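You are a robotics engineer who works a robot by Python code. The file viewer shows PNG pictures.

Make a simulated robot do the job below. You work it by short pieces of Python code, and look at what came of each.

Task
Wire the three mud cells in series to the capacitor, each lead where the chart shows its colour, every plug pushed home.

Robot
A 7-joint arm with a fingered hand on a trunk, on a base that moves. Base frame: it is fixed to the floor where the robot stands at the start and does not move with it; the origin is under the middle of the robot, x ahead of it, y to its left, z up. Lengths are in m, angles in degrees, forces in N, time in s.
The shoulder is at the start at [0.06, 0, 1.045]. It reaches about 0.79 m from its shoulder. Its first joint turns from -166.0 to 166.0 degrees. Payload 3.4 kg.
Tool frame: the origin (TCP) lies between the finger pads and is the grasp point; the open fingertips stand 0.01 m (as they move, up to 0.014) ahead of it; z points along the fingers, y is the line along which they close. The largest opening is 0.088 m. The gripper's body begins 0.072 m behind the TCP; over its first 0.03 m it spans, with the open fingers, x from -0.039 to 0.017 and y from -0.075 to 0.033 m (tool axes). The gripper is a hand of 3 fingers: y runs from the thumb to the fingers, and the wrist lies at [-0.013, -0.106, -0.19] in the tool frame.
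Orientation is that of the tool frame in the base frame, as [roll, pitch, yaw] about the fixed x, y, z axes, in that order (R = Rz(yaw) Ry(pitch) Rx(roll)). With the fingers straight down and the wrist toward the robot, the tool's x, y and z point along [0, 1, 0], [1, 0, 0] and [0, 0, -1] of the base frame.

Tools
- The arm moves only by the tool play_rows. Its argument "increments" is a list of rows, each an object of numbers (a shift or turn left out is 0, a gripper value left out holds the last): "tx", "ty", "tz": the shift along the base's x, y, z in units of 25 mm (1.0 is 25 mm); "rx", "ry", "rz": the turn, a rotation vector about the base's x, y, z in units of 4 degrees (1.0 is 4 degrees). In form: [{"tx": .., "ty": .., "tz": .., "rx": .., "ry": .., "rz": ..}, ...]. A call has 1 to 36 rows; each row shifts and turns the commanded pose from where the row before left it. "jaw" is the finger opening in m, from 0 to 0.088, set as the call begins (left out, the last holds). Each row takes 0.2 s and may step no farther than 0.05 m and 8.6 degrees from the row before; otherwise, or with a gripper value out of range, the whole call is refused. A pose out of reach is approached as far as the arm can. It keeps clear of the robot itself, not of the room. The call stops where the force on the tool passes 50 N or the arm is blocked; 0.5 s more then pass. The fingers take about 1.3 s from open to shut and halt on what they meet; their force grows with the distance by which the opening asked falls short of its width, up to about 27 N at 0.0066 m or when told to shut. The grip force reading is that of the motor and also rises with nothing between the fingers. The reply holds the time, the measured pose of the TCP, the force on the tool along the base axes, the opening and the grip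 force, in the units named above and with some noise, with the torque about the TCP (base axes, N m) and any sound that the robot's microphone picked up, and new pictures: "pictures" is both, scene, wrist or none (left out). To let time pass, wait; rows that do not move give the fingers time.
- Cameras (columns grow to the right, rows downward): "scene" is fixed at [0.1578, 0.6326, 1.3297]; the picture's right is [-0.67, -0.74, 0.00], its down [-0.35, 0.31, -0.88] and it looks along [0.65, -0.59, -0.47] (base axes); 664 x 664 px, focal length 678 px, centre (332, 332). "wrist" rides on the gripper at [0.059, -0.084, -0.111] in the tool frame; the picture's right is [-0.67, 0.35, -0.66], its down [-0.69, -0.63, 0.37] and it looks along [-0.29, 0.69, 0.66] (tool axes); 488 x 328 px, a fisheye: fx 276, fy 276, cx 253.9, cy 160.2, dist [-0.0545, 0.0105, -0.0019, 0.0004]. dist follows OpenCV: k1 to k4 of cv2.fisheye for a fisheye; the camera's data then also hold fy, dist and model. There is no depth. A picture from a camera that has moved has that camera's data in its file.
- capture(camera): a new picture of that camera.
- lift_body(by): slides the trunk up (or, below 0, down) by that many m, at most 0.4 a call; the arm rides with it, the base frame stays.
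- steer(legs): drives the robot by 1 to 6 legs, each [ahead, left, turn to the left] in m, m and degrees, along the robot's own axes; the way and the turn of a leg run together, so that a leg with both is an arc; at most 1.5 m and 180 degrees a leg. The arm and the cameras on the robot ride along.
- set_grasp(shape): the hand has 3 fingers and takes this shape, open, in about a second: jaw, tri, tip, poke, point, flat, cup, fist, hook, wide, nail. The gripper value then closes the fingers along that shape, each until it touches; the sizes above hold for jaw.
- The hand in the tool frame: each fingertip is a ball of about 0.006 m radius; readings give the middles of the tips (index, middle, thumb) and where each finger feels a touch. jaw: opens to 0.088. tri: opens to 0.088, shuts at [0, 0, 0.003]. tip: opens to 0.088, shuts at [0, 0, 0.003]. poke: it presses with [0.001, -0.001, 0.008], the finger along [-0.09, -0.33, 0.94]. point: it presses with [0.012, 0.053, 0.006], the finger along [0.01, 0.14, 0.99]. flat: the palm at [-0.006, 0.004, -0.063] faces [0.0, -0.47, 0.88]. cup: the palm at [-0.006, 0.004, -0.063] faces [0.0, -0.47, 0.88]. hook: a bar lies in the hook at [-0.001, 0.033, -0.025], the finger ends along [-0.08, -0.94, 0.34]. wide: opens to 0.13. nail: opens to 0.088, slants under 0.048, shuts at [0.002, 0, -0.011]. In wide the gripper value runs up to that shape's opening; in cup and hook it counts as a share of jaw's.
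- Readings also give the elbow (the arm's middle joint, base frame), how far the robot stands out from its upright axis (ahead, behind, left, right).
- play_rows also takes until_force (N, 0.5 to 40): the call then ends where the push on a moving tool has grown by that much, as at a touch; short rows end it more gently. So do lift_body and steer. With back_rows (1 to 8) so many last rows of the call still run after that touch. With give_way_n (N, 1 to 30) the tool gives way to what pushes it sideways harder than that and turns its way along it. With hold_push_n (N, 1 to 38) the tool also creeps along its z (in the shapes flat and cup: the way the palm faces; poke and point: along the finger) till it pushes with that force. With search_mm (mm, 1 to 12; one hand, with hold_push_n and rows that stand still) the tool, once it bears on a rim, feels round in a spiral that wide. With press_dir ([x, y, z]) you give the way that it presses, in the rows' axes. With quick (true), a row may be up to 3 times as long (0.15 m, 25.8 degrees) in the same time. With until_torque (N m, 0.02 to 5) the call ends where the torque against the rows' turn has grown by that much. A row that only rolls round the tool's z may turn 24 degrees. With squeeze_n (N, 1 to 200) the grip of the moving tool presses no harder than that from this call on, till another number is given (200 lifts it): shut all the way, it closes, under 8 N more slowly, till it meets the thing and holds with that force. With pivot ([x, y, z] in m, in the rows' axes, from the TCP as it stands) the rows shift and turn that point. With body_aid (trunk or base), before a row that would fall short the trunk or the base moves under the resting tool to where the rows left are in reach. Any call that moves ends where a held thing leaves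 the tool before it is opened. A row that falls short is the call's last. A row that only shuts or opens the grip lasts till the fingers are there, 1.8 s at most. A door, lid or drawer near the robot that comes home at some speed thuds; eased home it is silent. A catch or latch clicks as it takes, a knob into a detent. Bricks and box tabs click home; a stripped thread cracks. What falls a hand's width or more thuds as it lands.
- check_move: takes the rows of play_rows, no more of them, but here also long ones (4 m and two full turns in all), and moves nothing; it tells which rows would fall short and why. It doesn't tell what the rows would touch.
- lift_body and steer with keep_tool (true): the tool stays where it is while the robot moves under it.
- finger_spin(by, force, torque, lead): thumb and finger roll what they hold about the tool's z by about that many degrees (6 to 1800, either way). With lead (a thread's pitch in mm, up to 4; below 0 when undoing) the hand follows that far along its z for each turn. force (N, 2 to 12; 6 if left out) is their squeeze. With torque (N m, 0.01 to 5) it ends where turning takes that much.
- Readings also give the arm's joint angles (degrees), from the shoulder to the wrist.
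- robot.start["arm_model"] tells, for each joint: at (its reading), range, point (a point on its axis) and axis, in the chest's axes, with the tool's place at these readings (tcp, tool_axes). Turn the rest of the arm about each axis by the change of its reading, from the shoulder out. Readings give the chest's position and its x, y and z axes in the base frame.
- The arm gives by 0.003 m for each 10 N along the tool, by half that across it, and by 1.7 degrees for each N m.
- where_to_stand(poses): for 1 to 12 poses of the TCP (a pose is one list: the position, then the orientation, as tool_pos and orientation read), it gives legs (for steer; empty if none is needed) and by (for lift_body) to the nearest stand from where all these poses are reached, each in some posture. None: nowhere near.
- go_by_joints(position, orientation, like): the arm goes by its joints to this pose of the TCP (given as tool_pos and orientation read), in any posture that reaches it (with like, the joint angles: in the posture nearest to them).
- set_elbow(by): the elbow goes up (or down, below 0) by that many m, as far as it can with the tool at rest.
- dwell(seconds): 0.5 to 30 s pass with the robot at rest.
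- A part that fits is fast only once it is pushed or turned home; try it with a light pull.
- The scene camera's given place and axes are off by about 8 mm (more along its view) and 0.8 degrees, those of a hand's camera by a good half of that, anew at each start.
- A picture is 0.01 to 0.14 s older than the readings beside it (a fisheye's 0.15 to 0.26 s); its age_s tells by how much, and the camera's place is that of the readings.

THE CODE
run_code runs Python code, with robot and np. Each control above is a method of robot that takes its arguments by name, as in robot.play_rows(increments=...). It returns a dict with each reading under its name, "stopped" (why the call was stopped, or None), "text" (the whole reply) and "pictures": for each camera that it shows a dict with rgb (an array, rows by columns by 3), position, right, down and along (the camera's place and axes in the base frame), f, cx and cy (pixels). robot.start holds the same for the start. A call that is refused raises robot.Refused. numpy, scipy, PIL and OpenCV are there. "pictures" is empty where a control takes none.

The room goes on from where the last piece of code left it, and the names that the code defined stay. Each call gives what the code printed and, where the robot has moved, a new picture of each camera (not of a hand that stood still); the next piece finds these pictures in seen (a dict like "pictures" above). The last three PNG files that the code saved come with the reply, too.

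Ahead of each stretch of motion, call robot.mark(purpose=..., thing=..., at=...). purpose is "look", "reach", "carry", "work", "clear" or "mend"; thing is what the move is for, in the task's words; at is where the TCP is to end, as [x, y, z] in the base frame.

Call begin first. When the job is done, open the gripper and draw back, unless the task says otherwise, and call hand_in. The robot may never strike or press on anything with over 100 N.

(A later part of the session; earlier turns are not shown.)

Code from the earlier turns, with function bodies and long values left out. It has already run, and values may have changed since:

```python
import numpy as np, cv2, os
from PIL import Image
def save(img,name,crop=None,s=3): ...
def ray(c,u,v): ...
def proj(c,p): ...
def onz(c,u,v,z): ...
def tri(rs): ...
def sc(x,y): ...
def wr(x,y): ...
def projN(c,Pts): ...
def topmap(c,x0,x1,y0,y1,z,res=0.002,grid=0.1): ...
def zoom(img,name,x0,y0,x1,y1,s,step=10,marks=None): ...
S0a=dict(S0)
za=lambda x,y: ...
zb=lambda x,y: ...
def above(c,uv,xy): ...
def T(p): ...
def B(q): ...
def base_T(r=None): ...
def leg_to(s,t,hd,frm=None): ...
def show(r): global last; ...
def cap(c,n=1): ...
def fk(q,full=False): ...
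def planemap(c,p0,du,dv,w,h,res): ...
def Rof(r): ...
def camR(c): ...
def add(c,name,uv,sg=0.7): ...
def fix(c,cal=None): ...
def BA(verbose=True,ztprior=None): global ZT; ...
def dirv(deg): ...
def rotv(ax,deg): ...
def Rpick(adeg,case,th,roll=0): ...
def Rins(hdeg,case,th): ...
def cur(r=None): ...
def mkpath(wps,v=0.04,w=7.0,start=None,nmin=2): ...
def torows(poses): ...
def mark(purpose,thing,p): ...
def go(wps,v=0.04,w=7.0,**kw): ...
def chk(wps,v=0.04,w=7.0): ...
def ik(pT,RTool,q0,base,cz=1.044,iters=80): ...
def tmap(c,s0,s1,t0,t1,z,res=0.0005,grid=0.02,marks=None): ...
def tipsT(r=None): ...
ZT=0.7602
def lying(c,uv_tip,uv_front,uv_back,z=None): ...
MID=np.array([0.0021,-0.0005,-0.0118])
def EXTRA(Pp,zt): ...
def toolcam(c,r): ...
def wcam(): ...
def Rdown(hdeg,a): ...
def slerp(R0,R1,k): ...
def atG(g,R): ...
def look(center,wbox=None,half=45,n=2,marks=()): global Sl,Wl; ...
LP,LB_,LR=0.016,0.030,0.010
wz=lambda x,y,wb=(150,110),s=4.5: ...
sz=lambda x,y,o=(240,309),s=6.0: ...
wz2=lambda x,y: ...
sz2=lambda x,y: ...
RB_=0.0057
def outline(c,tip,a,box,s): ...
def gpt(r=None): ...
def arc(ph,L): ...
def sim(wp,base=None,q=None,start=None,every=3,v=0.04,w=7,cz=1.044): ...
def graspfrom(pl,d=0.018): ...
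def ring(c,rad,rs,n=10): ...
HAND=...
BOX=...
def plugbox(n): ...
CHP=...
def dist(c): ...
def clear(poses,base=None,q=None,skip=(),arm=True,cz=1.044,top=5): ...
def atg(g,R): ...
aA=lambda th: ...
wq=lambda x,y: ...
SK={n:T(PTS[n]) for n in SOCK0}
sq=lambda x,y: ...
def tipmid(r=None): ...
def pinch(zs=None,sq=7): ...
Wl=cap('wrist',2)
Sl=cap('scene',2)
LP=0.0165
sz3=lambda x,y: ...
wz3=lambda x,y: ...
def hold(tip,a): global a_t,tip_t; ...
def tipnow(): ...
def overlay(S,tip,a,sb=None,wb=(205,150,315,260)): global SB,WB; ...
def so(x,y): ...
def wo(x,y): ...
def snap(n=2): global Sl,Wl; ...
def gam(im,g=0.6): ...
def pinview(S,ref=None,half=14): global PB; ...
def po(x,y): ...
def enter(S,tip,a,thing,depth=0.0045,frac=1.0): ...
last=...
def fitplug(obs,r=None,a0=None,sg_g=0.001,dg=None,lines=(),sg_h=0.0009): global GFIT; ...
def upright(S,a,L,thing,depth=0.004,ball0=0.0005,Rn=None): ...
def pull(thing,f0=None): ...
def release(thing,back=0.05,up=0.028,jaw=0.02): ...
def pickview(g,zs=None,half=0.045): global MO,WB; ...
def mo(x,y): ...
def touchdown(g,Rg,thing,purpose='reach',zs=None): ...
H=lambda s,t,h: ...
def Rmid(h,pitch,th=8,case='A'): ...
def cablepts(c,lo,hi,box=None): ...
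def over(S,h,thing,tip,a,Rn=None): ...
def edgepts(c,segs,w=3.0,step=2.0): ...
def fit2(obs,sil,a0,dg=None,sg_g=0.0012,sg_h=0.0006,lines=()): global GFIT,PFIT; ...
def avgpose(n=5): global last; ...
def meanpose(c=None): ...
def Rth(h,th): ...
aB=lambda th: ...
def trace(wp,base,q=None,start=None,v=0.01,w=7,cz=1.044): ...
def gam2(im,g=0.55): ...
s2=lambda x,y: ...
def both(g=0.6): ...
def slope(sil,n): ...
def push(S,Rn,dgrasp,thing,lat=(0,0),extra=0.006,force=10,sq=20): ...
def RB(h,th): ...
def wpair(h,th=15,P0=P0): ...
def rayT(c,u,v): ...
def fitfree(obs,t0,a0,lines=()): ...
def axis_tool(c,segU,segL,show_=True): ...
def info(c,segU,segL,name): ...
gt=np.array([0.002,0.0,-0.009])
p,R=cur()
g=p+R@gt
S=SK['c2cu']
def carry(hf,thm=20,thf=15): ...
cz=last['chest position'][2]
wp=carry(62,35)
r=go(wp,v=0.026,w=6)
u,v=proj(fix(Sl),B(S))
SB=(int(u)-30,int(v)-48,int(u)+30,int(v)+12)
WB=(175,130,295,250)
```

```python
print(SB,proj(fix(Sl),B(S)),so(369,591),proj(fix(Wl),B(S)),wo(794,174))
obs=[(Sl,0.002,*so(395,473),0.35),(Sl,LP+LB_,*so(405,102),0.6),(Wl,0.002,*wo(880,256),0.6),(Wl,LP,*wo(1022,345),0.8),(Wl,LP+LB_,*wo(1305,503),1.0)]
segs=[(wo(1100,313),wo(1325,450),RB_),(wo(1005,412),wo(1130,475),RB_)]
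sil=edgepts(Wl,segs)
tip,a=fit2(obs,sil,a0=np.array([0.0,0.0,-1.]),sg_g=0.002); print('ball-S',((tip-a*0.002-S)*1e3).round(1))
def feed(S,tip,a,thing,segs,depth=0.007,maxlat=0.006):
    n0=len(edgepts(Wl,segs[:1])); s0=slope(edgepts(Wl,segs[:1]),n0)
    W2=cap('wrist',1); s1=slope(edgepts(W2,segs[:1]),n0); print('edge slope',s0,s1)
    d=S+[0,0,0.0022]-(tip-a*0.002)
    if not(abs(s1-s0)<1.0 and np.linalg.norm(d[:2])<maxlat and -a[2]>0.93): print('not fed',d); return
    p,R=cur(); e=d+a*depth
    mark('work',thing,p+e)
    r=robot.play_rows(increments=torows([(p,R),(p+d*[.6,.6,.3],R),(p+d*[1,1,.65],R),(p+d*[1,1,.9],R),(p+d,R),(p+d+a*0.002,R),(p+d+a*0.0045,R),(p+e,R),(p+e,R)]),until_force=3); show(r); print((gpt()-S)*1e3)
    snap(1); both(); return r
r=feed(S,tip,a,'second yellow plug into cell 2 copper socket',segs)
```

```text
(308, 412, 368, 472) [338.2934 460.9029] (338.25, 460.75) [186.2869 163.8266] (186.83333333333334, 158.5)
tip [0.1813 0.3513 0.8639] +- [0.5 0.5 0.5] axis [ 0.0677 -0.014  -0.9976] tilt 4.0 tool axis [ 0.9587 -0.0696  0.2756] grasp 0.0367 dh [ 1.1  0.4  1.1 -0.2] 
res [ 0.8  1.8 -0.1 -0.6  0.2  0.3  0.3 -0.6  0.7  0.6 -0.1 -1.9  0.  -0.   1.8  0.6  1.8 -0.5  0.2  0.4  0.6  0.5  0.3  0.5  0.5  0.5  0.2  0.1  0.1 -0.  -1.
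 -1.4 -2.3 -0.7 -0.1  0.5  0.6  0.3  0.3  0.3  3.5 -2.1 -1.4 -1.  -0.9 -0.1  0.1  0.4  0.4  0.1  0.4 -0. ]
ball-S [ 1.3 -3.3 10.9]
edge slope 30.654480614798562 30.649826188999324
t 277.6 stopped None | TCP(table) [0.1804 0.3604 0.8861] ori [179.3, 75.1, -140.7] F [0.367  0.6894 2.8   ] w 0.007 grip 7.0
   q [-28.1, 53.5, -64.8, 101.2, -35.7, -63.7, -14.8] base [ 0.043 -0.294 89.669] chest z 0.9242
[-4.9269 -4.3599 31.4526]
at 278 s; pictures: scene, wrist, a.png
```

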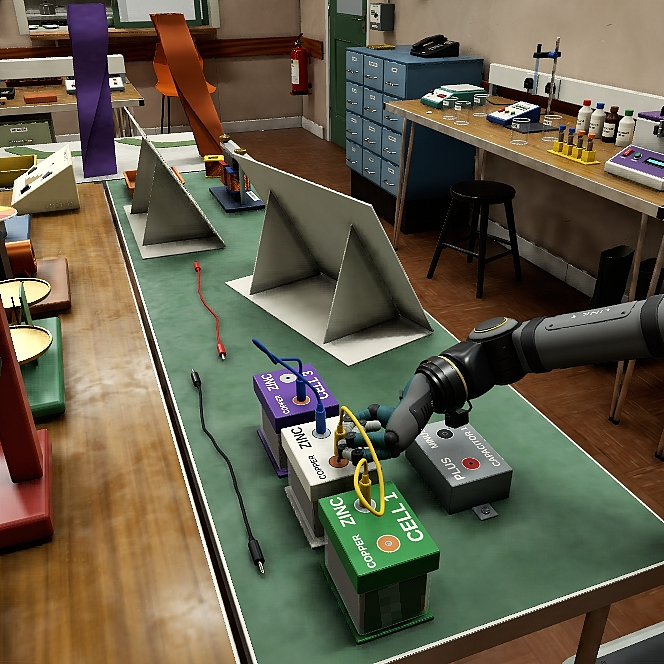

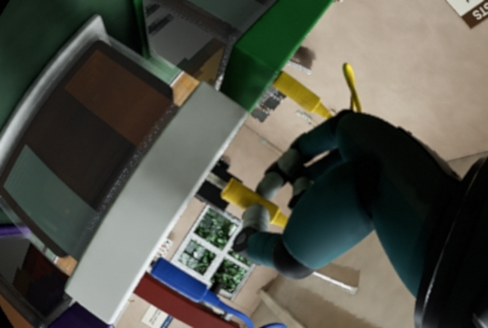

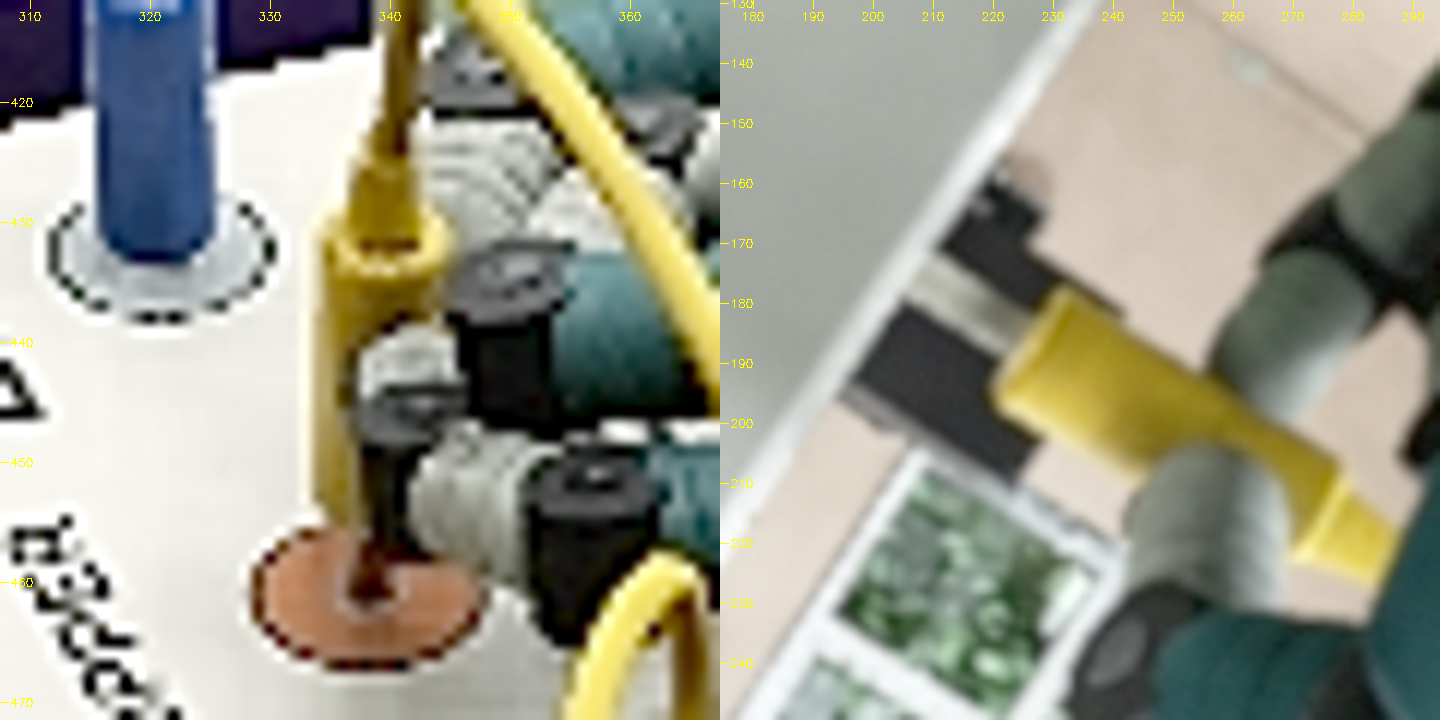

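```python
a_t=PFIT[1].T@a; Rn=Rdown(62,a_t); gt=tipmid()
clear([atg(S+[0,0,0.019],Rn)])
r=push(S,Rn,0.020,'second yellow plug home in cell 2 copper socket',lat=(0.0023,0.0003),force=13,sq=17,extra=0.008)
snap(2); both()
```

```text
clear: [(('thumb', 'c2'), 9, 0), (('fing', 'c2'), 11, 0), (('fing', 'p_c1zn'), 12, 0), (('cam', 'cap'), 13, 0), (('fing', 'c1'), 14, 0)] ik err 0.0001 q [-19.  70. -51.  97. -18. -70. -25.]
t 279.6 stopped None | TCP(table) [0.1815 0.3597 0.8693] ori [165.7, 73.6, -155.3] F [-1.8625  0.8608 11.2   ] w 0.0052 grip 16.9
   q [-26.6, 54.6, -61.9, 101.7, -31.5, -64.4, -15.2] base [ 0.043 -0.294 89.669] chest z 0.9258
  g-S [-3.1 -4.2 15.6] [[0.0032, 0.0087, -0.0104], [-0.0067, -0.0026, -0.0501], [0.0, -0.0094, -0.0104]] [[-0.0002, 0.0054, -0.0066], None, [-0.0007, -0.0048, -0.0071]] ['heard: snap']
at 280 s; pictures: scene, wrist, a.png
```

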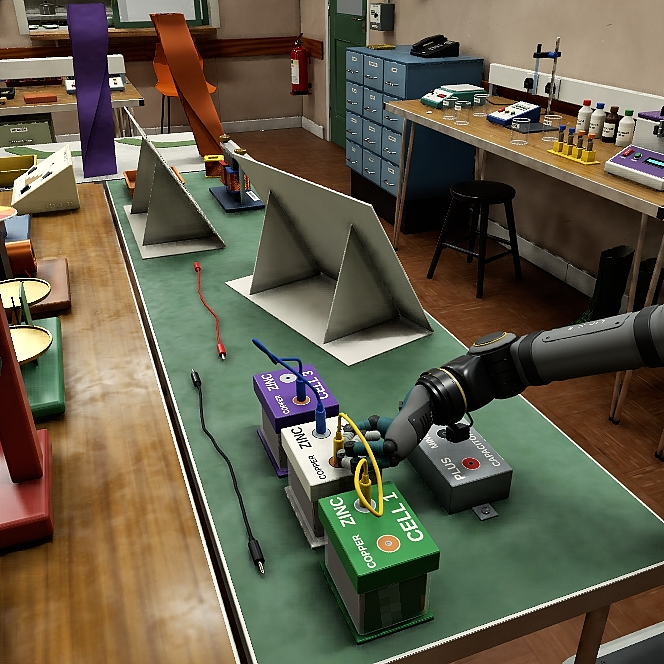

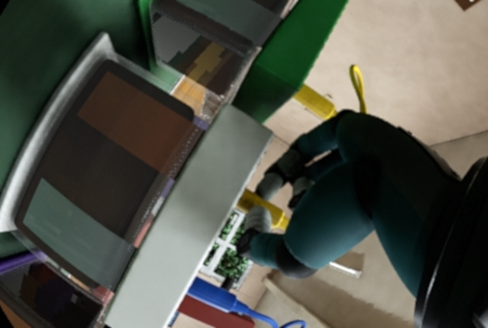

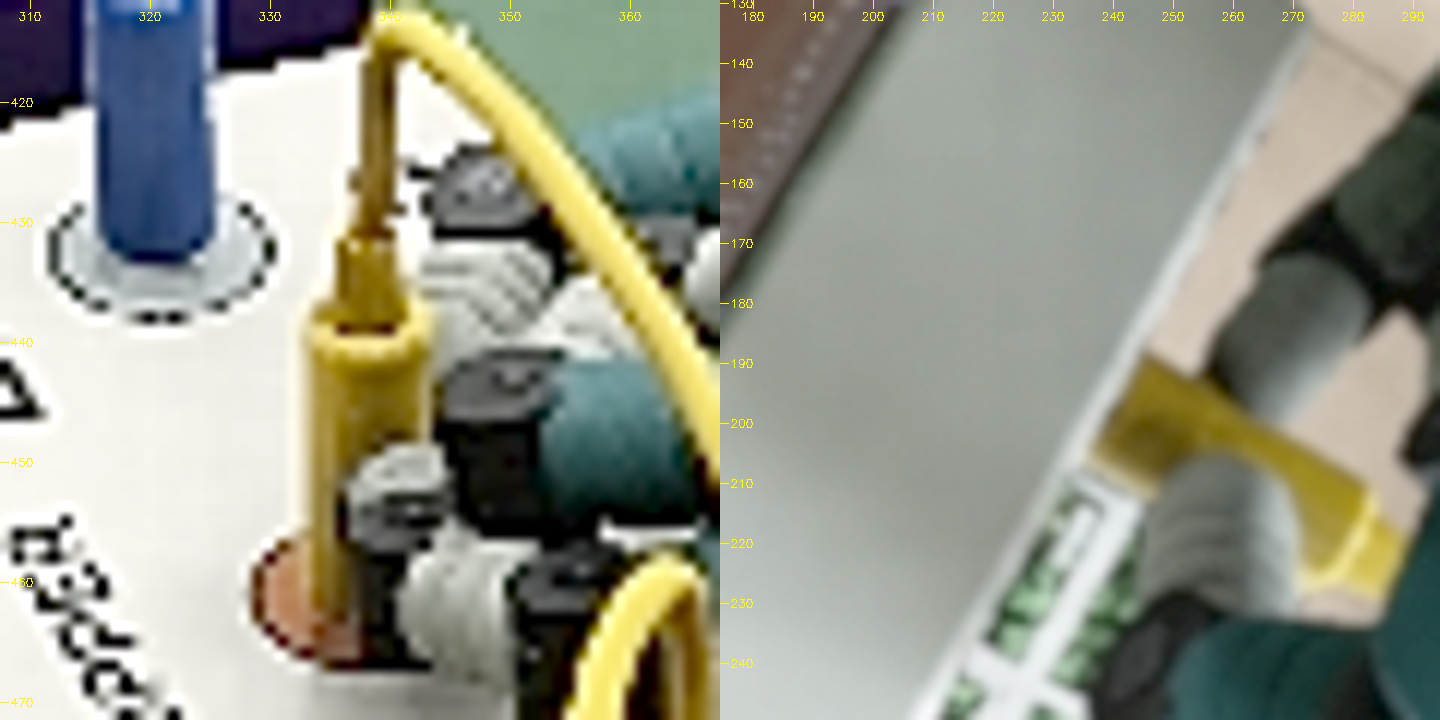

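```python
r=pull('second yellow plug in cell 2 copper socket'); print((gpt()-S)*1e3)
snap(1); both()
```

```text
t 280.9 stopped None | TCP(table) [0.1825 0.3616 0.8718] ori [167.4, 73.6, -153.6] F [-2.2157 -1.9826 -2.5   ] w 0.0053 grip 17.1
   q [-26.7, 54.1, -62.2, 101.5, -32.6, -63.8, -14.7] base [ 0.043 -0.294 89.669] chest z 0.9247
  pull mean F [-2.2558 -2.0962 -1.87  ] []
[-2.3722 -2.9604 17.2895]
at 281 s; pictures: scene, wrist, a.png
```

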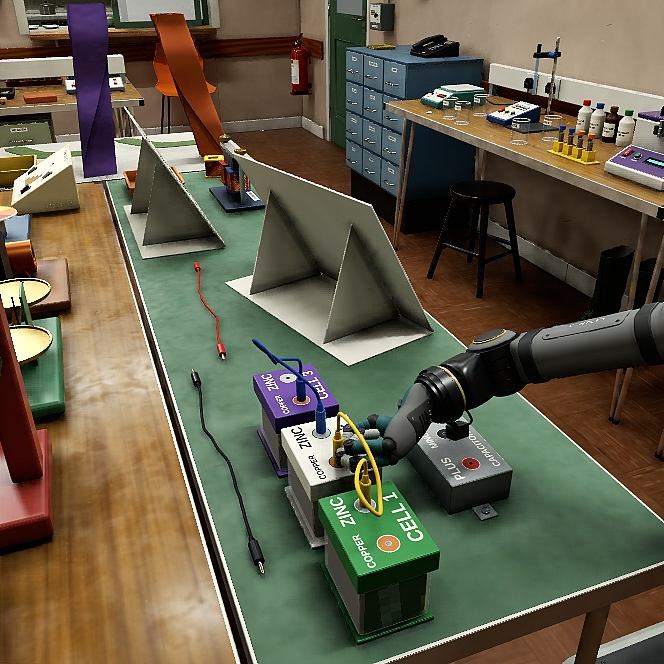

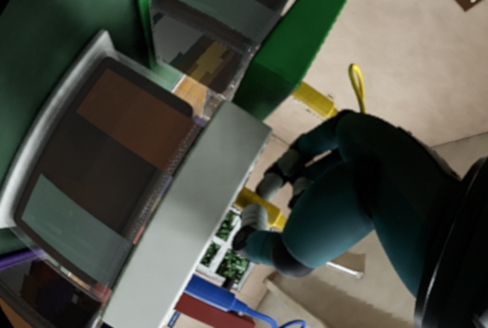

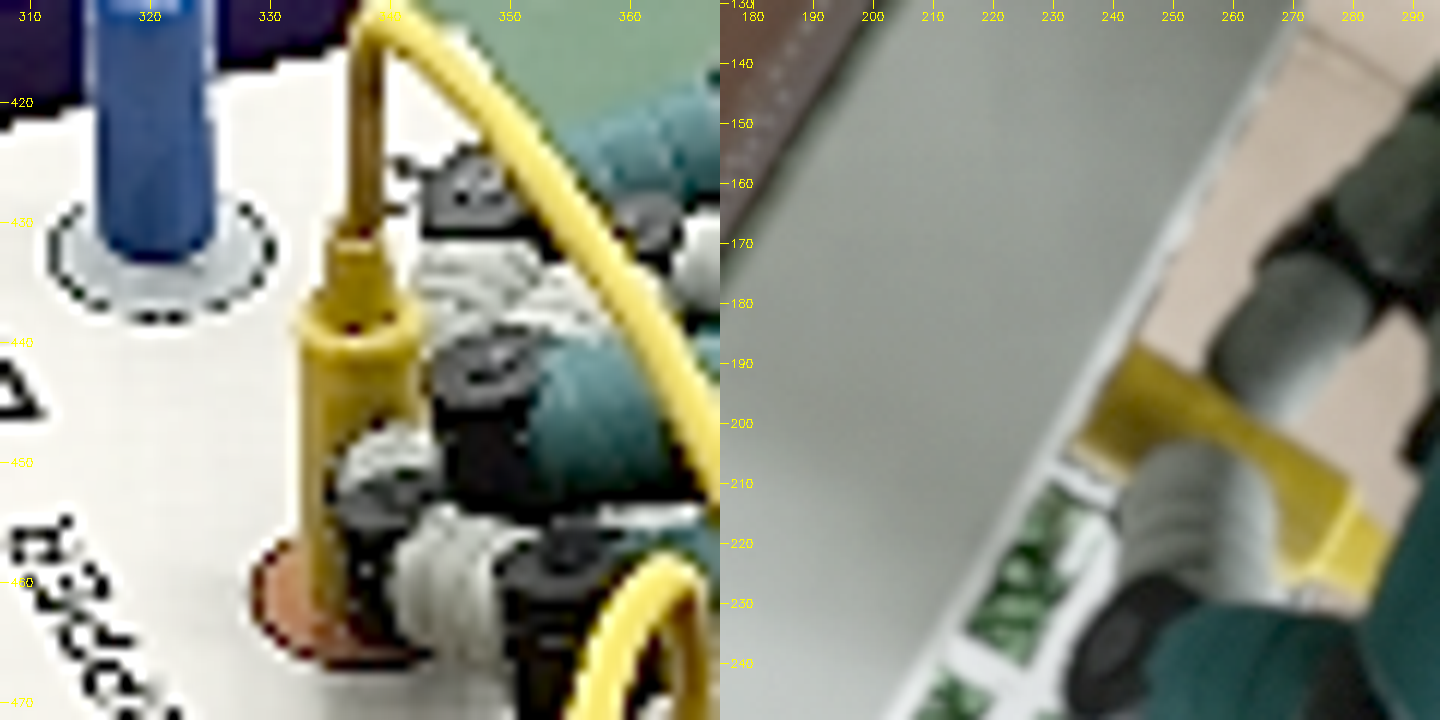

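```python
plugbox('c2cu'); print(CHP.shape,CHP.min(0),CHP.max(0))
Image.fromarray(np.hstack([zoom(gam2(Sl['rgb'],0.7),None,320,400,410,530,6,10)[:780],zoom(gam2(Wl['rgb'],0.7),None,290,30,420,160,6,10)[:780]])).save('a.png')
Image.fromarray(zoom(gam2(S0a['rgb'],0.7),None,150,130,470,420,4,20)).save('b.png')
```

```text
(854, 3) [0.5187 0.0284 0.7621] [0.9657 0.3009 1.0255]
at 281 s; pictures: a.png, b.png
```

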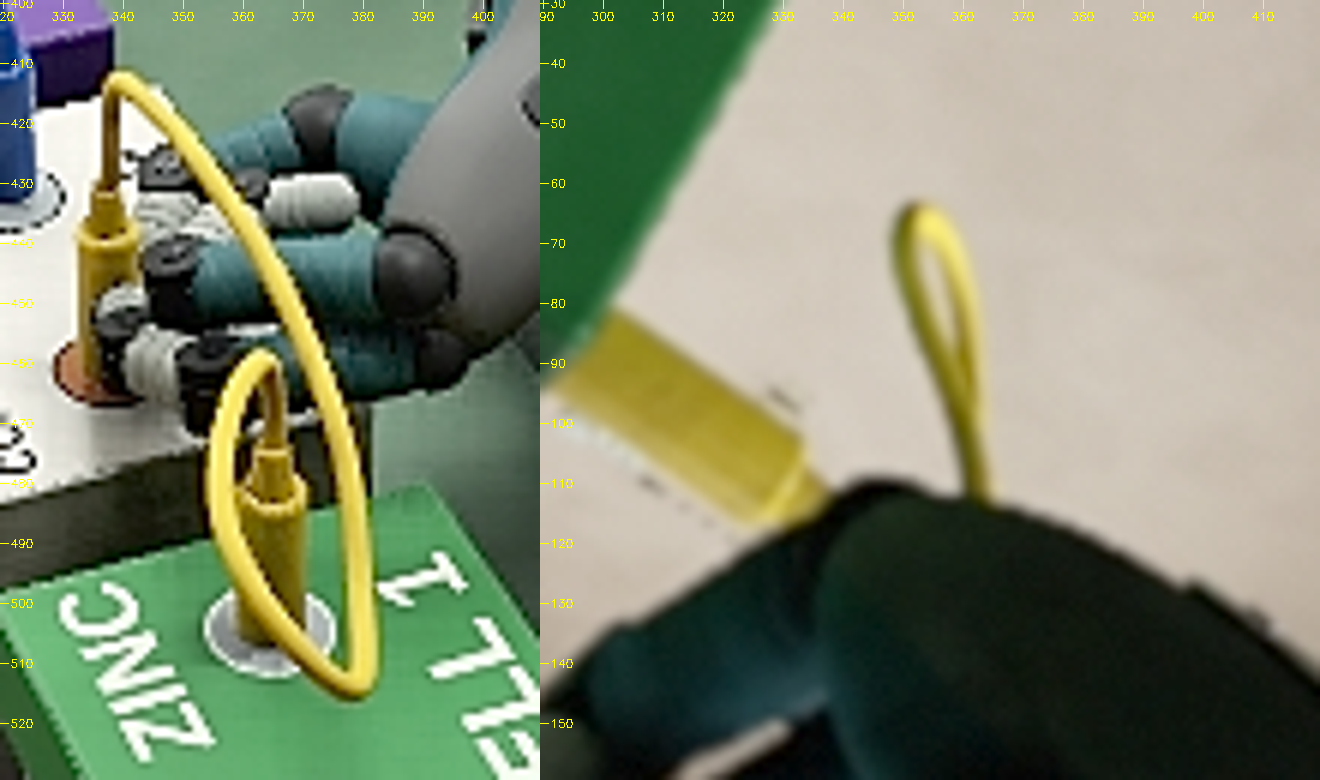

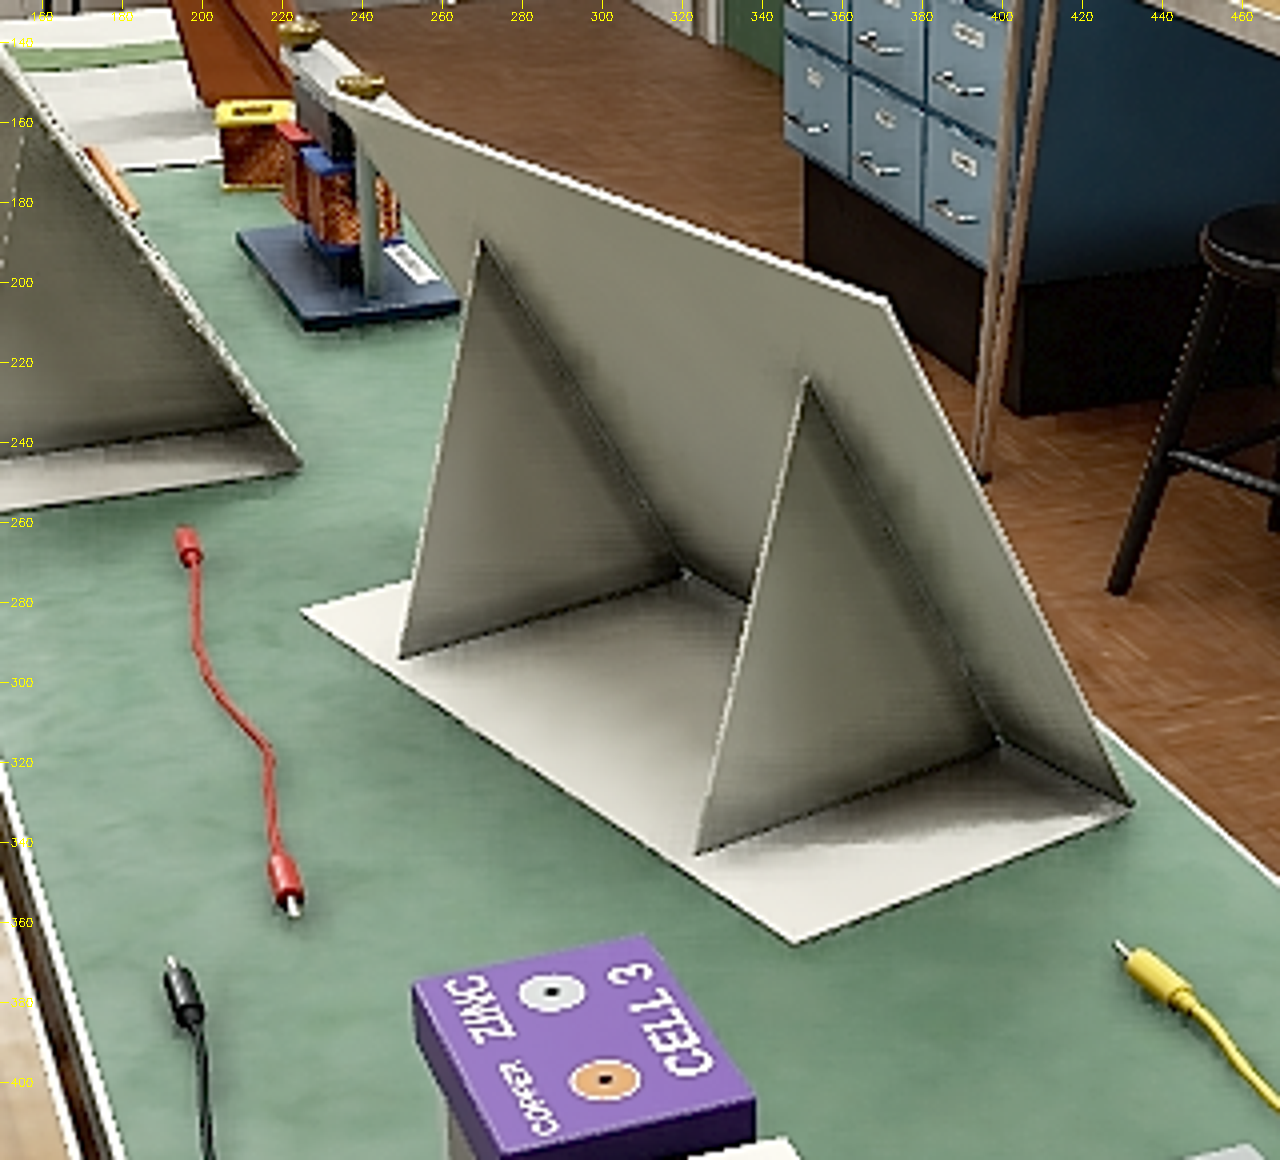

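```python
P,e=tri([ray(fix(Sl),377.5,514),ray(fix(Wl),353,65.5)]); print('loop end',T(P),e)
cS=fix(S0a)
for nm,(u,v) in dict(rt=(223.3,357.8),rf=(221.8,352.3),rb=(219.8,345.2),bt=(192.2,369),bf=(194,374),bb=(196.5,382.5)).items():
    o,d=rayT(cS,u,v); print(nm,(o+d*(ZT+0.0057-o[2])/d[2]).round(4))
def armclear(p,R,q,base,cz):
    q,e1,e2,pts=ik(p,R,q,base,cz,iters=150)
    if e1>0.001: return None
    sph=[(k,p+R@c,rad) for k,l in HAND.items() for c,rad in l if k not in('thumb','fing')]
    sph+=[('forearm',pts[5]+(pts[4]-pts[5])*k,0.043) for k in np.linspace(0.1,1,10)]+[('elbow',pts[3],0.06)]+[('upper',pts[1]+(pts[3]-pts[1])*k,0.055) for k in (0.4,0.6,0.8)]
    best=(9,)
    for k,c,rad in sph:
        for o,d in dist(c).items():
            if d-rad<best[0]: best=(d-rad,k,o)
    return best,q,pts[3]
gt=MID; gR=np.array([0.629,0.3955,ZT+0.006]); rng=np.random.default_rng(0)
for base in [(0.36,-0.18,90),(0.25,-0.18,90),(0.45,-0.18,90),(0.30,-0.12,90),(0.55,-0.18,90)]:
  for cz in (1.044,1.11):
    for th,ad in [(0,180),(8,180),(0,170),(-10,180)]:
        Rg=Rpick(ad,'B',th,2); p=gR-Rg@gt; out=[]
        for q0 in ([0,50,0,60,0,50,0],[40,50,30,60,0,50,0],[-10,60,-40,60,0,50,0],[20,60,-60,60,30,50,0],[60,60,60,60,-30,50,0]):
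            x=armclear(p,Rg,q0,base,cz)
            if x: out.append((round(x[0][0]*1e3),x[0][1:],x[1].round(0).tolist()))
        print(base,cz,th,ad,max(out) if out else None)
```

```text
loop end [0.0525 0.3644 0.8912] [np.float64(0.001424089798727515), np.float64(0.001424089798727231)]
rt [0.5991 0.3963 0.7665]
rf [0.618  0.3946 0.7665]
rb [0.6433 0.3925 0.7665]
bt [0.5819 0.4506 0.7665]
bf [0.5655 0.4507 0.7665]
bb [0.539  0.4517 0.7665]
(0.36, -0.18, 90) 1.044 0 180 (-33, ('forearm', 'chart'), [41.0, 63.0, 9.0, 72.0, 48.0, 21.0, -81.0])
(0.36, -0.18, 90) 1.044 8 180 (-34, ('forearm', 'chart'), [60.0, 74.0, 39.0, 65.0, -6.0, 25.0, -46.0])
(0.36, -0.18, 90) 1.044 0 170 (-28, ('forearm', 'chart'), [40.0, 61.0, 10.0, 76.0, 47.0, 12.0, -71.0])
(0.36, -0.18, 90) 1.044 -10 180 (-29, ('forearm', 'chart'), [43.0, 61.0, 16.0, 78.0, 33.0, 6.0, -74.0])
(0.36, -0.18, 90) 1.11 0 180 (-32, ('forearm', 'chart'), [56.0, 81.0, 35.0, 64.0, -13.0, 14.0, -44.0])
(0.36, -0.18, 90) 1.11 8 180 (-33, ('forearm', 'chart'), [58.0, 86.0, 40.0, 56.0, -9.0, 23.0, -50.0])
(0.36, -0.18, 90) 1.11 0 170 (-28, ('forearm', 'chart'), [45.0, 73.0, 18.0, 69.0, 36.0, 6.0, -70.0])
(0.36, -0.18, 90) 1.11 -10 180 (-27, ('forearm', 'chart'), [46.0, 73.0, 21.0, 71.0, 21.0, 2.0, -70.0])
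(0.25, -0.18, 90) 1.044 0 180 (-33, ('forearm', 'chart'), [56.0, 95.0, 62.0, 24.0, -36.0, 45.0, -50.0])
(0.25, -0.18, 90) 1.044 8 180 None
(0.25, -0.18, 90) 1.044 0 170 (-34, ('forearm', 'chart'), [48.0, 79.0, 14.0, 41.0, 20.0, 30.0, -54.0])
(0.25, -0.18, 90) 1.044 -10 180 (-33, ('forearm', 'chart'), [62.0, 86.0, 54.0, 46.0, -46.0, 29.0, -37.0])
(0.25, -0.18, 90) 1.11 0 180 None
(0.25, -0.18, 90) 1.11 8 180 None
(0.25, -0.18, 90) 1.11 0 170 (-33, ('forearm', 'chart'), [49.0, 100.0, 36.0, 17.0, -8.0, 35.0, -48.0])
(0.25, -0.18, 90) 1.11 -10 180 (-33, ('forearm', 'chart'), [50.0, 92.0, 26.0, 32.0, 4.0, 26.0, -64.0])
(0.45, -0.18, 90) 1.044 0 180 (-30, ('forearm', 'chart'), [42.0, 57.0, 22.0, 88.0, 41.0, 5.0, -76.0])
(0.45, -0.18, 90) 1.044 8 180 (-34, ('forearm', 'chart'), [40.0, 58.0, 16.0, 84.0, 56.0, 16.0, -84.0])
(0.45, -0.18, 90) 1.044 0 170 (-22, ('forearm', 'chart'), [33.0, 54.0, 13.0, 91.0, -46.0, -2.0, 27.0])
(0.45, -0.18, 90) 1.044 -10 180 (-13, ('forearm', 'chart'), [24.0, 53.0, 3.0, 92.0, -48.0, -6.0, 23.0])
(0.45, -0.18, 90) 1.11 0 180 (-31, ('forearm', 'chart'), [45.0, 70.0, 26.0, 81.0, -48.0, -1.0, 6.0])
(0.45, -0.18, 90) 1.11 8 180 (-33, ('forearm', 'chart'), [47.0, 73.0, 26.0, 77.0, 42.0, 9.0, -82.0])
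(0.45, -0.18, 90) 1.11 0 170 (-9, ('forearm', 'chart'), [28.0, 65.0, 6.0, 84.0, -39.0, -9.0, 24.0])
(0.45, -0.18, 90) 1.11 -10 180 (1, ('forearm', 'chart'), [19.0, 64.0, -4.0, 86.0, -38.0, -13.0, 18.0])
(0.3, -0.12, 90) 1.044 0 180 (-20, ('forearm', 'chart'), [52.0, 62.0, 10.0, 75.0, 50.0, 26.0, -92.0])
(0.3, -0.12, 90) 1.044 8 180 (-23, ('forearm', 'chart'), [49.0, 66.0, 3.0, 67.0, 55.0, 38.0, -87.0])
(0.3, -0.12, 90) 1.044 0 170 (-19, ('forearm', 'chart'), [53.0, 60.0, 14.0, 80.0, 50.0, 15.0, -85.0])
(0.3, -0.12, 90) 1.044 -10 180 (-24, ('forearm', 'chart'), [59.0, 60.0, 23.0, 82.0, 34.0, 9.0, -89.0])
(0.3, -0.12, 90) 1.11 0 180 (-25, ('forearm', 'chart'), [57.0, 74.0, 18.0, 67.0, 42.0, 20.0, -92.0])
(0.3, -0.12, 90) 1.11 8 180 (-24, ('forearm', 'chart'), [52.0, 78.0, 9.0, 58.0, 50.0, 34.0, -89.0])
(0.3, -0.12, 90) 1.11 0 170 (-23, ('forearm', 'chart'), [59.0, 73.0, 23.0, 73.0, 38.0, 9.0, -83.0])
(0.3, -0.12, 90) 1.11 -10 180 (-27, ('forearm', 'chart'), [62.0, 73.0, 29.0, 75.0, 19.0, 4.0, -82.0])
(0.55, -0.18, 90) 1.044 0 180 (-20, ('forearm', 'chart'), [19.0, 50.0, 6.0, 98.0, -41.0, -8.0, 26.0])
(0.55, -0.18, 90) 1.044 8 180 (-35, ('forearm', 'chart'), [39.0, 56.0, 28.0, 96.0, -43.0, -2.0, 17.0])
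(0.55, -0.18, 90) 1.044 0 170 (-8, ('forearm', 'chart'), [2.0, 50.0, -11.0, 100.0, -33.0, -10.0, 39.0])
(0.55, -0.18, 90) 1.044 -10 180 (-4, ('forearm', 'chart'), [-7.0, 51.0, -19.0, 100.0, -34.0, -11.0, 33.0])
(0.55, -0.18, 90) 1.11 0 180 (-9, ('forearm', 'chart'), [14.0, 62.0, 2.0, 92.0, -33.0, -14.0, 21.0])
(0.55, -0.18, 90) 1.11 8 180 (-29, ('forearm', 'chart'), [34.0, 66.0, 21.0, 90.0, -41.0, -8.0, 15.0])
(0.55, -0.18, 90) 1.11 0 170 (2, ('forearm', 'chart'), [0.0, 62.0, -12.0, 93.0, -23.0, -15.0, 32.0])
(0.55, -0.18, 90) 1.11 -10 180 (7, ('forearm', 'chart'), [-7.0, 63.0, -19.0, 94.0, -22.0, -16.0, 25.0])
at 281 s; pictures: none, as the robot has not moved
```

```python
gR=np.array([0.631,0.3935,ZT+0.006]); resu=[]
for base in [(s_,t_,90) for s_ in (0.35,0.45,0.55,0.65) for t_ in (-0.18,)]:
  for cz in (1.11,):
    for th,ad in [(8,175),(0,175),(0,165),(8,165),(-10,175),(-25,175)]:
        Rg=Rpick(ad,'B',th,2); p=gR-Rg@gt; out=[]
        for q0 in ([0,60,-20,80,-30,-15,20],[-20,70,-45,80,-10,-30,20],[-30,80,-65,80,0,-40,20],[-40,90,-85,80,10,-50,20],[10,70,-40,60,0,-30,0],[10,90,-75,60,20,-40,0]):
            x=armclear(p,Rg,q0,base,cz)
            if x: out.append((round(x[0][0]*1e3),x[0][1:],x[1].round(0).tolist(),x[2].round(2).tolist()))
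        print(base,cz,th,ad,max(out) if out else None)
Image.fromarray(robot.start['pictures']['scene']['rgb']).save('a.png')
```

```text
(0.35, -0.18, 90) 1.11 8 175 (-6, ('forearm', 'chart'), [10.0, 94.0, -59.0, 58.0, -58.0, -56.0, 98.0], [0.42, 0.13, 1.08])
(0.35, -0.18, 90) 1.11 0 175 (8, ('forearm', 'chart'), [5.0, 91.0, -58.0, 64.0, -58.0, -49.0, 92.0], [0.4, 0.14, 1.09])
(0.35, -0.18, 90) 1.11 0 165 (15, ('forearm', 'chart'), [4.0, 86.0, -50.0, 69.0, -62.0, -39.0, 95.0], [0.39, 0.14, 1.11])
(0.35, -0.18, 90) 1.11 8 165 (3, ('forearm', 'chart'), [7.0, 89.0, -53.0, 65.0, -60.0, -47.0, 100.0], [0.41, 0.14, 1.1])
(0.35, -0.18, 90) 1.11 -10 175 (23, ('forearm', 'chart'), [-1.0, 89.0, -55.0, 71.0, -56.0, -40.0, 83.0], [0.38, 0.14, 1.1])
(0.35, -0.18, 90) 1.11 -25 175 (36, ('palm', 'table'), [-6.0, 85.0, -50.0, 76.0, -45.0, -24.0, 62.0], [0.35, 0.14, 1.11])
(0.45, -0.18, 90) 1.11 8 175 (3, ('forearm', 'chart'), [-8.0, 85.0, -52.0, 80.0, -54.0, -51.0, 90.0], [0.44, 0.14, 1.11])
(0.45, -0.18, 90) 1.11 0 175 (10, ('forearm', 'chart'), [-11.0, 82.0, -50.0, 83.0, -53.0, -43.0, 84.0], [0.42, 0.14, 1.12])
(0.45, -0.18, 90) 1.11 0 165 (14, ('forearm', 'chart'), [-8.0, 75.0, -41.0, 86.0, -53.0, -30.0, 83.0], [0.44, 0.14, 1.15])
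(0.45, -0.18, 90) 1.11 8 165 (6, ('forearm', 'chart'), [-7.0, 79.0, -45.0, 84.0, -54.0, -40.0, 90.0], [0.44, 0.14, 1.14])
(0.45, -0.18, 90) 1.11 -10 175 (17, ('forearm', 'chart'), [-15.0, 79.0, -47.0, 87.0, -49.0, -32.0, 74.0], [0.41, 0.14, 1.14])
(0.45, -0.18, 90) 1.11 -25 175 (33, ('forearm', 'chart'), [-21.0, 80.0, -46.0, 88.0, -31.0, -17.0, 52.0], [0.38, 0.13, 1.13])
(0.55, -0.18, 90) 1.11 8 175 (-3, ('forearm', 'chart'), [-20.0, 76.0, -44.0, 92.0, -49.0, -42.0, 85.0], [0.48, 0.13, 1.15])
(0.55, -0.18, 90) 1.11 0 175 (3, ('forearm', 'chart'), [-11.0, 66.0, -28.0, 93.0, -44.0, -24.0, 61.0], [0.52, 0.13, 1.19])
(0.55, -0.18, 90) 1.11 0 165 (6, ('forearm', 'chart'), [-9.0, 64.0, -22.0, 94.0, -25.0, -16.0, 47.0], [0.52, 0.13, 1.2])
(0.55, -0.18, 90) 1.11 8 165 (-2, ('forearm', 'chart'), [-17.0, 70.0, -36.0, 94.0, -44.0, -30.0, 81.0], [0.49, 0.13, 1.17])
(0.55, -0.18, 90) 1.11 -10 175 (9, ('forearm', 'chart'), [-10.0, 64.0, -21.0, 94.0, -14.0, -15.0, 24.0], [0.52, 0.13, 1.2])
(0.55, -0.18, 90) 1.11 -25 175 (14, ('forearm', 'chart'), [-27.0, 71.0, -35.0, 93.0, 25.0, -9.0, -6.0], [0.45, 0.12, 1.17])
(0.65, -0.18, 90) 1.11 8 175 (-11, ('forearm', 'chart'), [-18.0, 64.0, -22.0, 96.0, -36.0, -23.0, 61.0], [0.59, 0.12, 1.2])
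(0.65, -0.18, 90) 1.11 0 175 (-6, ('forearm', 'chart'), [-11.0, 61.0, -10.0, 96.0, -1.0, -14.0, 15.0], [0.61, 0.12, 1.21])
(0.65, -0.18, 90) 1.11 0 165 (-2, ('forearm', 'chart'), [-19.0, 62.0, -17.0, 95.0, 20.0, -12.0, 11.0], [0.58, 0.12, 1.2])
(0.65, -0.18, 90) 1.11 8 165 (-10, ('forearm', 'chart'), [-19.0, 63.0, -20.0, 97.0, -16.0, -17.0, 50.0], [0.58, 0.12, 1.2])
(0.65, -0.18, 90) 1.11 -10 175 (0, ('forearm', 'chart'), [-26.0, 64.0, -23.0, 94.0, 19.0, -10.0, 4.0], [0.55, 0.11, 1.2])
(0.65, -0.18, 90) 1.11 -25 175 (-15, ('forearm', 'chart'), [-48.0, 79.0, -45.0, 90.0, 10.0, 2.0, 30.0], [0.47, 0.07, 1.14])
at 281 s; pictures: a.png
```

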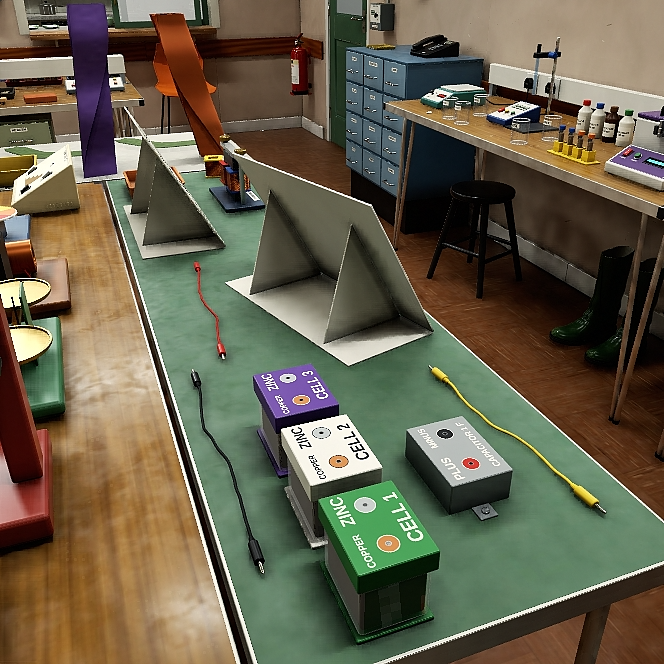

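```python
resu=[]
for base in [(s_,-0.18,90) for s_ in (0.30,0.34,0.38,0.42)]:
  for cz in (1.05,1.08,1.11):
    for th,ad in [(-5,170)]:
        Rg=Rpick(ad,'B',th,2); p=gR-Rg@gt; out=[]
        for q0 in ([-20,70,-45,80,-10,-30,20],[-30,80,-65,80,0,-40,20],[-40,90,-85,80,10,-50,20],[10,90,-75,60,20,-40,0],[0,100,-80,70,-60,-50,100],[0,80,-40,70,-60,-40,90]):
            x=armclear(p,Rg,q0,base,cz)
            if x: out.append((round(x[0][0]*1e3),x[0][1:],x[1].round(0).tolist(),x[2].round(2).tolist()))
        print(base,cz,th,ad,sorted(out)[::-1][:2] if out else None)
```

```text
(0.3, -0.18, 90) 1.05 -5 170 [(42, ('palm', 'table'), [2.0, 97.0, -78.0, 64.0, -52.0, -56.0, 105.0], [0.34, 0.14, 1.01]), (27, ('forearm', 'chart'), [7.0, 85.0, -61.0, 64.0, -67.0, -47.0, 99.0], [0.36, 0.14, 1.06])]
(0.3, -0.18, 90) 1.08 -5 170 [(35, ('forearm', 'chart'), [4.0, 99.0, -75.0, 61.0, -51.0, -52.0, 104.0], [0.35, 0.13, 1.03]), (22, ('forearm', 'chart'), [9.0, 89.0, -59.0, 61.0, -65.0, -44.0, 97.0], [0.37, 0.13, 1.07])]
(0.3, -0.18, 90) 1.11 -5 170 [(27, ('forearm', 'chart'), [7.0, 101.0, -72.0, 56.0, -51.0, -48.0, 102.0], [0.36, 0.13, 1.05]), (17, ('forearm', 'chart'), [11.0, 92.0, -57.0, 56.0, -63.0, -42.0, 96.0], [0.38, 0.13, 1.08])]
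(0.34, -0.18, 90) 1.05 -5 170 [(42, ('palm', 'table'), [-7.0, 96.0, -77.0, 74.0, -51.0, -56.0, 104.0], [0.34, 0.14, 1.02]), (24, ('forearm', 'chart'), [-1.0, 81.0, -58.0, 74.0, -65.0, -44.0, 95.0], [0.37, 0.14, 1.07])]
(0.34, -0.18, 90) 1.08 -5 170 [(37, ('forearm', 'chart'), [-5.0, 98.0, -74.0, 71.0, -49.0, -52.0, 102.0], [0.35, 0.14, 1.04]), (22, ('forearm', 'chart'), [1.0, 84.0, -56.0, 71.0, -63.0, -42.0, 93.0], [0.37, 0.14, 1.09])]
(0.34, -0.18, 90) 1.11 -5 170 [(30, ('forearm', 'chart'), [-3.0, 100.0, -71.0, 67.0, -48.0, -49.0, 100.0], [0.36, 0.14, 1.05]), (19, ('forearm', 'chart'), [3.0, 88.0, -54.0, 67.0, -60.0, -40.0, 91.0], [0.38, 0.14, 1.1])]
(0.38, -0.18, 90) 1.05 -5 170 [(42, ('palm', 'table'), [-15.0, 95.0, -76.0, 82.0, -50.0, -55.0, 104.0], [0.35, 0.14, 1.02]), (20, ('forearm', 'chart'), [-7.0, 76.0, -55.0, 82.0, -65.0, -40.0, 92.0], [0.38, 0.14, 1.09])]
(0.38, -0.18, 90) 1.08 -5 170 [(36, ('forearm', 'chart'), [-14.0, 97.0, -73.0, 79.0, -47.0, -52.0, 102.0], [0.35, 0.14, 1.04]), (20, ('forearm', 'chart'), [-5.0, 80.0, -52.0, 79.0, -61.0, -39.0, 89.0], [0.39, 0.14, 1.1])]
(0.38, -0.18, 90) 1.11 -5 170 [(30, ('forearm', 'chart'), [-12.0, 99.0, -70.0, 76.0, -45.0, -49.0, 100.0], [0.36, 0.14, 1.06]), (19, ('forearm', 'chart'), [-3.0, 84.0, -50.0, 76.0, -57.0, -37.0, 86.0], [0.39, 0.14, 1.12])]
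(0.42, -0.18, 90) 1.05 -5 170 [(39, ('forearm', 'chart'), [-23.0, 95.0, -76.0, 88.0, -49.0, -54.0, 106.0], [0.35, 0.13, 1.02]), (15, ('forearm', 'chart'), [-12.0, 72.0, -51.0, 88.0, -63.0, -36.0, 89.0], [0.4, 0.13, 1.11])]
(0.42, -0.18, 90) 1.08 -5 170 [(33, ('forearm', 'chart'), [-22.0, 96.0, -72.0, 86.0, -46.0, -51.0, 103.0], [0.36, 0.13, 1.04]), (17, ('forearm', 'chart'), [-10.0, 76.0, -49.0, 85.0, -59.0, -35.0, 85.0], [0.4, 0.14, 1.12])]
(0.42, -0.18, 90) 1.11 -5 170 [(27, ('forearm', 'chart'), [-20.0, 99.0, -69.0, 82.0, -44.0, -48.0, 101.0], [0.36, 0.13, 1.06]), (18, ('forearm', 'chart'), [-6.0, 78.0, -44.0, 82.0, -55.0, -32.0, 80.0], [0.41, 0.14, 1.14])]
at 281 s; pictures: none, as the robot has not moved
```

```python
base=(0.35,-0.18,90); cz=1.044
for th,ad in [(0,173),(6,173),(12,173),(6,168)]:
    Rg=Rpick(ad,'B',th,2); p=gR-Rg@gt; out=[]
    for q0 in ([-40,90,-85,80,10,-50,20],[0,100,-80,70,-60,-50,100],[0,105,-92,70,-45,-60,110],[0,112,-100,70,-35,-70,110]):
        x=armclear(p,Rg,q0,base,cz)
        if x: out.append((round(x[0][0]*1e3),x[0][1:],x[1].round(0).tolist(),x[2].round(2).tolist()))
    print(th,ad); [print('   ',o) for o in out]
p,R=cur(); print(p)
wp=[(p-dirv(62)*0.016+[0,0,0.003],R),(p+[-0.012,-0.05,0.010],R),(p+[-0.04,-0.095,0.022],R)]
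BOX['yloop']=(np.array([0.045,0.335,0.885]),np.array([0.115,0.38,0.93])); BOX['yloop2']=(np.array([0.11,0.33,0.91]),np.array([0.185,0.36,0.95]))
clear(mkpath(wp,0.02),cz=0.924,top=8)
```

```text
0 173
    (16, ('forearm', 'chart'), [0.0, 82.0, -61.0, 73.0, -64.0, -52.0, 96.0], [0.38, 0.14, 1.06])
    (35, ('forearm', 'chart'), [-5.0, 95.0, -77.0, 73.0, -50.0, -62.0, 103.0], [0.36, 0.14, 1.02])
    (41, ('forearm', 'chart'), [-6.0, 104.0, -88.0, 73.0, -40.0, -68.0, 110.0], [0.36, 0.13, 0.98])
    (39, ('forearm', 'chart'), [-5.0, 112.0, -98.0, 73.0, -32.0, -72.0, 115.0], [0.36, 0.13, 0.95])
6 173
    (8, ('forearm', 'chart'), [4.0, 84.0, -61.0, 69.0, -63.0, -58.0, 100.0], [0.4, 0.14, 1.06])
    (25, ('forearm', 'chart'), [-0.0, 94.0, -75.0, 69.0, -51.0, -66.0, 105.0], [0.38, 0.14, 1.02])
    (33, ('forearm', 'chart'), [-2.0, 104.0, -88.0, 69.0, -39.0, -72.0, 112.0], [0.38, 0.13, 0.98])
    (30, ('forearm', 'chart'), [-1.0, 111.0, -98.0, 69.0, -30.0, -75.0, 117.0], [0.38, 0.13, 0.95])
12 173
    (0, ('forearm', 'chart'), [8.0, 86.0, -62.0, 64.0, -62.0, -63.0, 104.0], [0.41, 0.14, 1.05])
    (14, ('forearm', 'chart'), [4.0, 94.0, -74.0, 65.0, -51.0, -69.0, 108.0], [0.4, 0.14, 1.02])
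    (25, ('forearm', 'chart'), [3.0, 103.0, -87.0, 64.0, -39.0, -75.0, 114.0], [0.4, 0.13, 0.98])
    (21, ('forearm', 'chart'), [3.0, 111.0, -99.0, 65.0, -28.0, -79.0, 120.0], [0.4, 0.12, 0.96])
6 168
    (9, ('forearm', 'chart'), [3.0, 81.0, -59.0, 72.0, -65.0, -53.0, 102.0], [0.39, 0.14, 1.07])
    (29, ('forearm', 'chart'), [-3.0, 94.0, -75.0, 72.0, -51.0, -63.0, 109.0], [0.37, 0.14, 1.02])
    (36, ('forearm', 'chart'), [-4.0, 104.0, -87.0, 72.0, -40.0, -69.0, 116.0], [0.37, 0.14, 0.98])
    (33, ('forearm', 'chart'), [-4.0, 111.0, -97.0, 72.0, -31.0, -73.0, 121.0], [0.37, 0.13, 0.95])
[0.1825 0.3616 0.8718]
clear: [(('palm', 'yloop2'), -1, 0), (('fing', 'yloop'), 0, 2), (('fing', 'yloop2'), 1, 3), (('fing', 'p_c1zn'), 5, 2), (('fing', 'p_c2cu'), 5, 0), (('thumb', 'c2'), 8, 0), (('fing', 'c2'), 9, 0), (('fing', 'c1'), 12, 0)] ik err 0.0001 q [-49.  38. -76. 129. -36. -67. -24.]
at 281 s; pictures: none, as the robot has not moved
```

```python
p,R=cur()
wp=[(p-dirv(62)*0.016+[0,0,0.002],R),(p+[-0.008,-0.055,0.006],R),(p+[-0.035,-0.098,0.018],R),(p+[-0.08,-0.112,0.025],R)]
mark('clear','second yellow plug in cell 2 copper socket',wp[-1][0])
r=robot.play_rows(increments=[{'tz':-0.04},{}],jaw=0.021,squeeze_n=200); show(r)
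r=go(wp,v=0.022,w=7)
mark('reach','near plug of the red lead',np.array([0.41,0.365,1.02]))
r=robot.lift_body(by=0.12); show(r)
snap(1); Image.fromarray(zoom(gam2(Sl['rgb'],0.8),None,230,320,470,560,4,20)).save('a.png')
```

```text
t 282.4 stopped None | TCP(table) [0.1825 0.3621 0.8723] ori [166.9, 73.6, -154.1] F [-0.3533  0.072  -0.7   ] w 0.0214 grip 0.1
   q [-26.6, 54.1, -62.1, 101.5, -32.4, -63.9, -14.8] base [ 0.043 -0.294 89.669] chest z 0.9248
t 284.8 stopped None | TCP(table) [0.1012 0.2486 0.8975] ori [166.9, 73.6, -154.1] F [-0.0377  0.0926 -0.2   ] w 0.0214 grip 0.0
   q [-62.6, 35.7, -82.1, 134.9, -32.2, -62.0, -26.2] base [ 0.043 -0.294 89.669] chest z 0.9235
   rows 10 err mm [ 1.3  0.9 -0.7] deg 0.14
t 286.9 stopped None | TCP(table) [0.1016 0.2482 1.0167] ori [166.9, 73.6, -154.1] F [-1.3995  1.0495  0.3   ] w 0.0214 grip 0.0
   q [-63.1, 35.6, -82.8, 134.8, -32.7, -61.8, -25.7] base [ 0.043 -0.294 89.669] chest z 1.0409
at 287 s; pictures: scene, wrist, a.png
```

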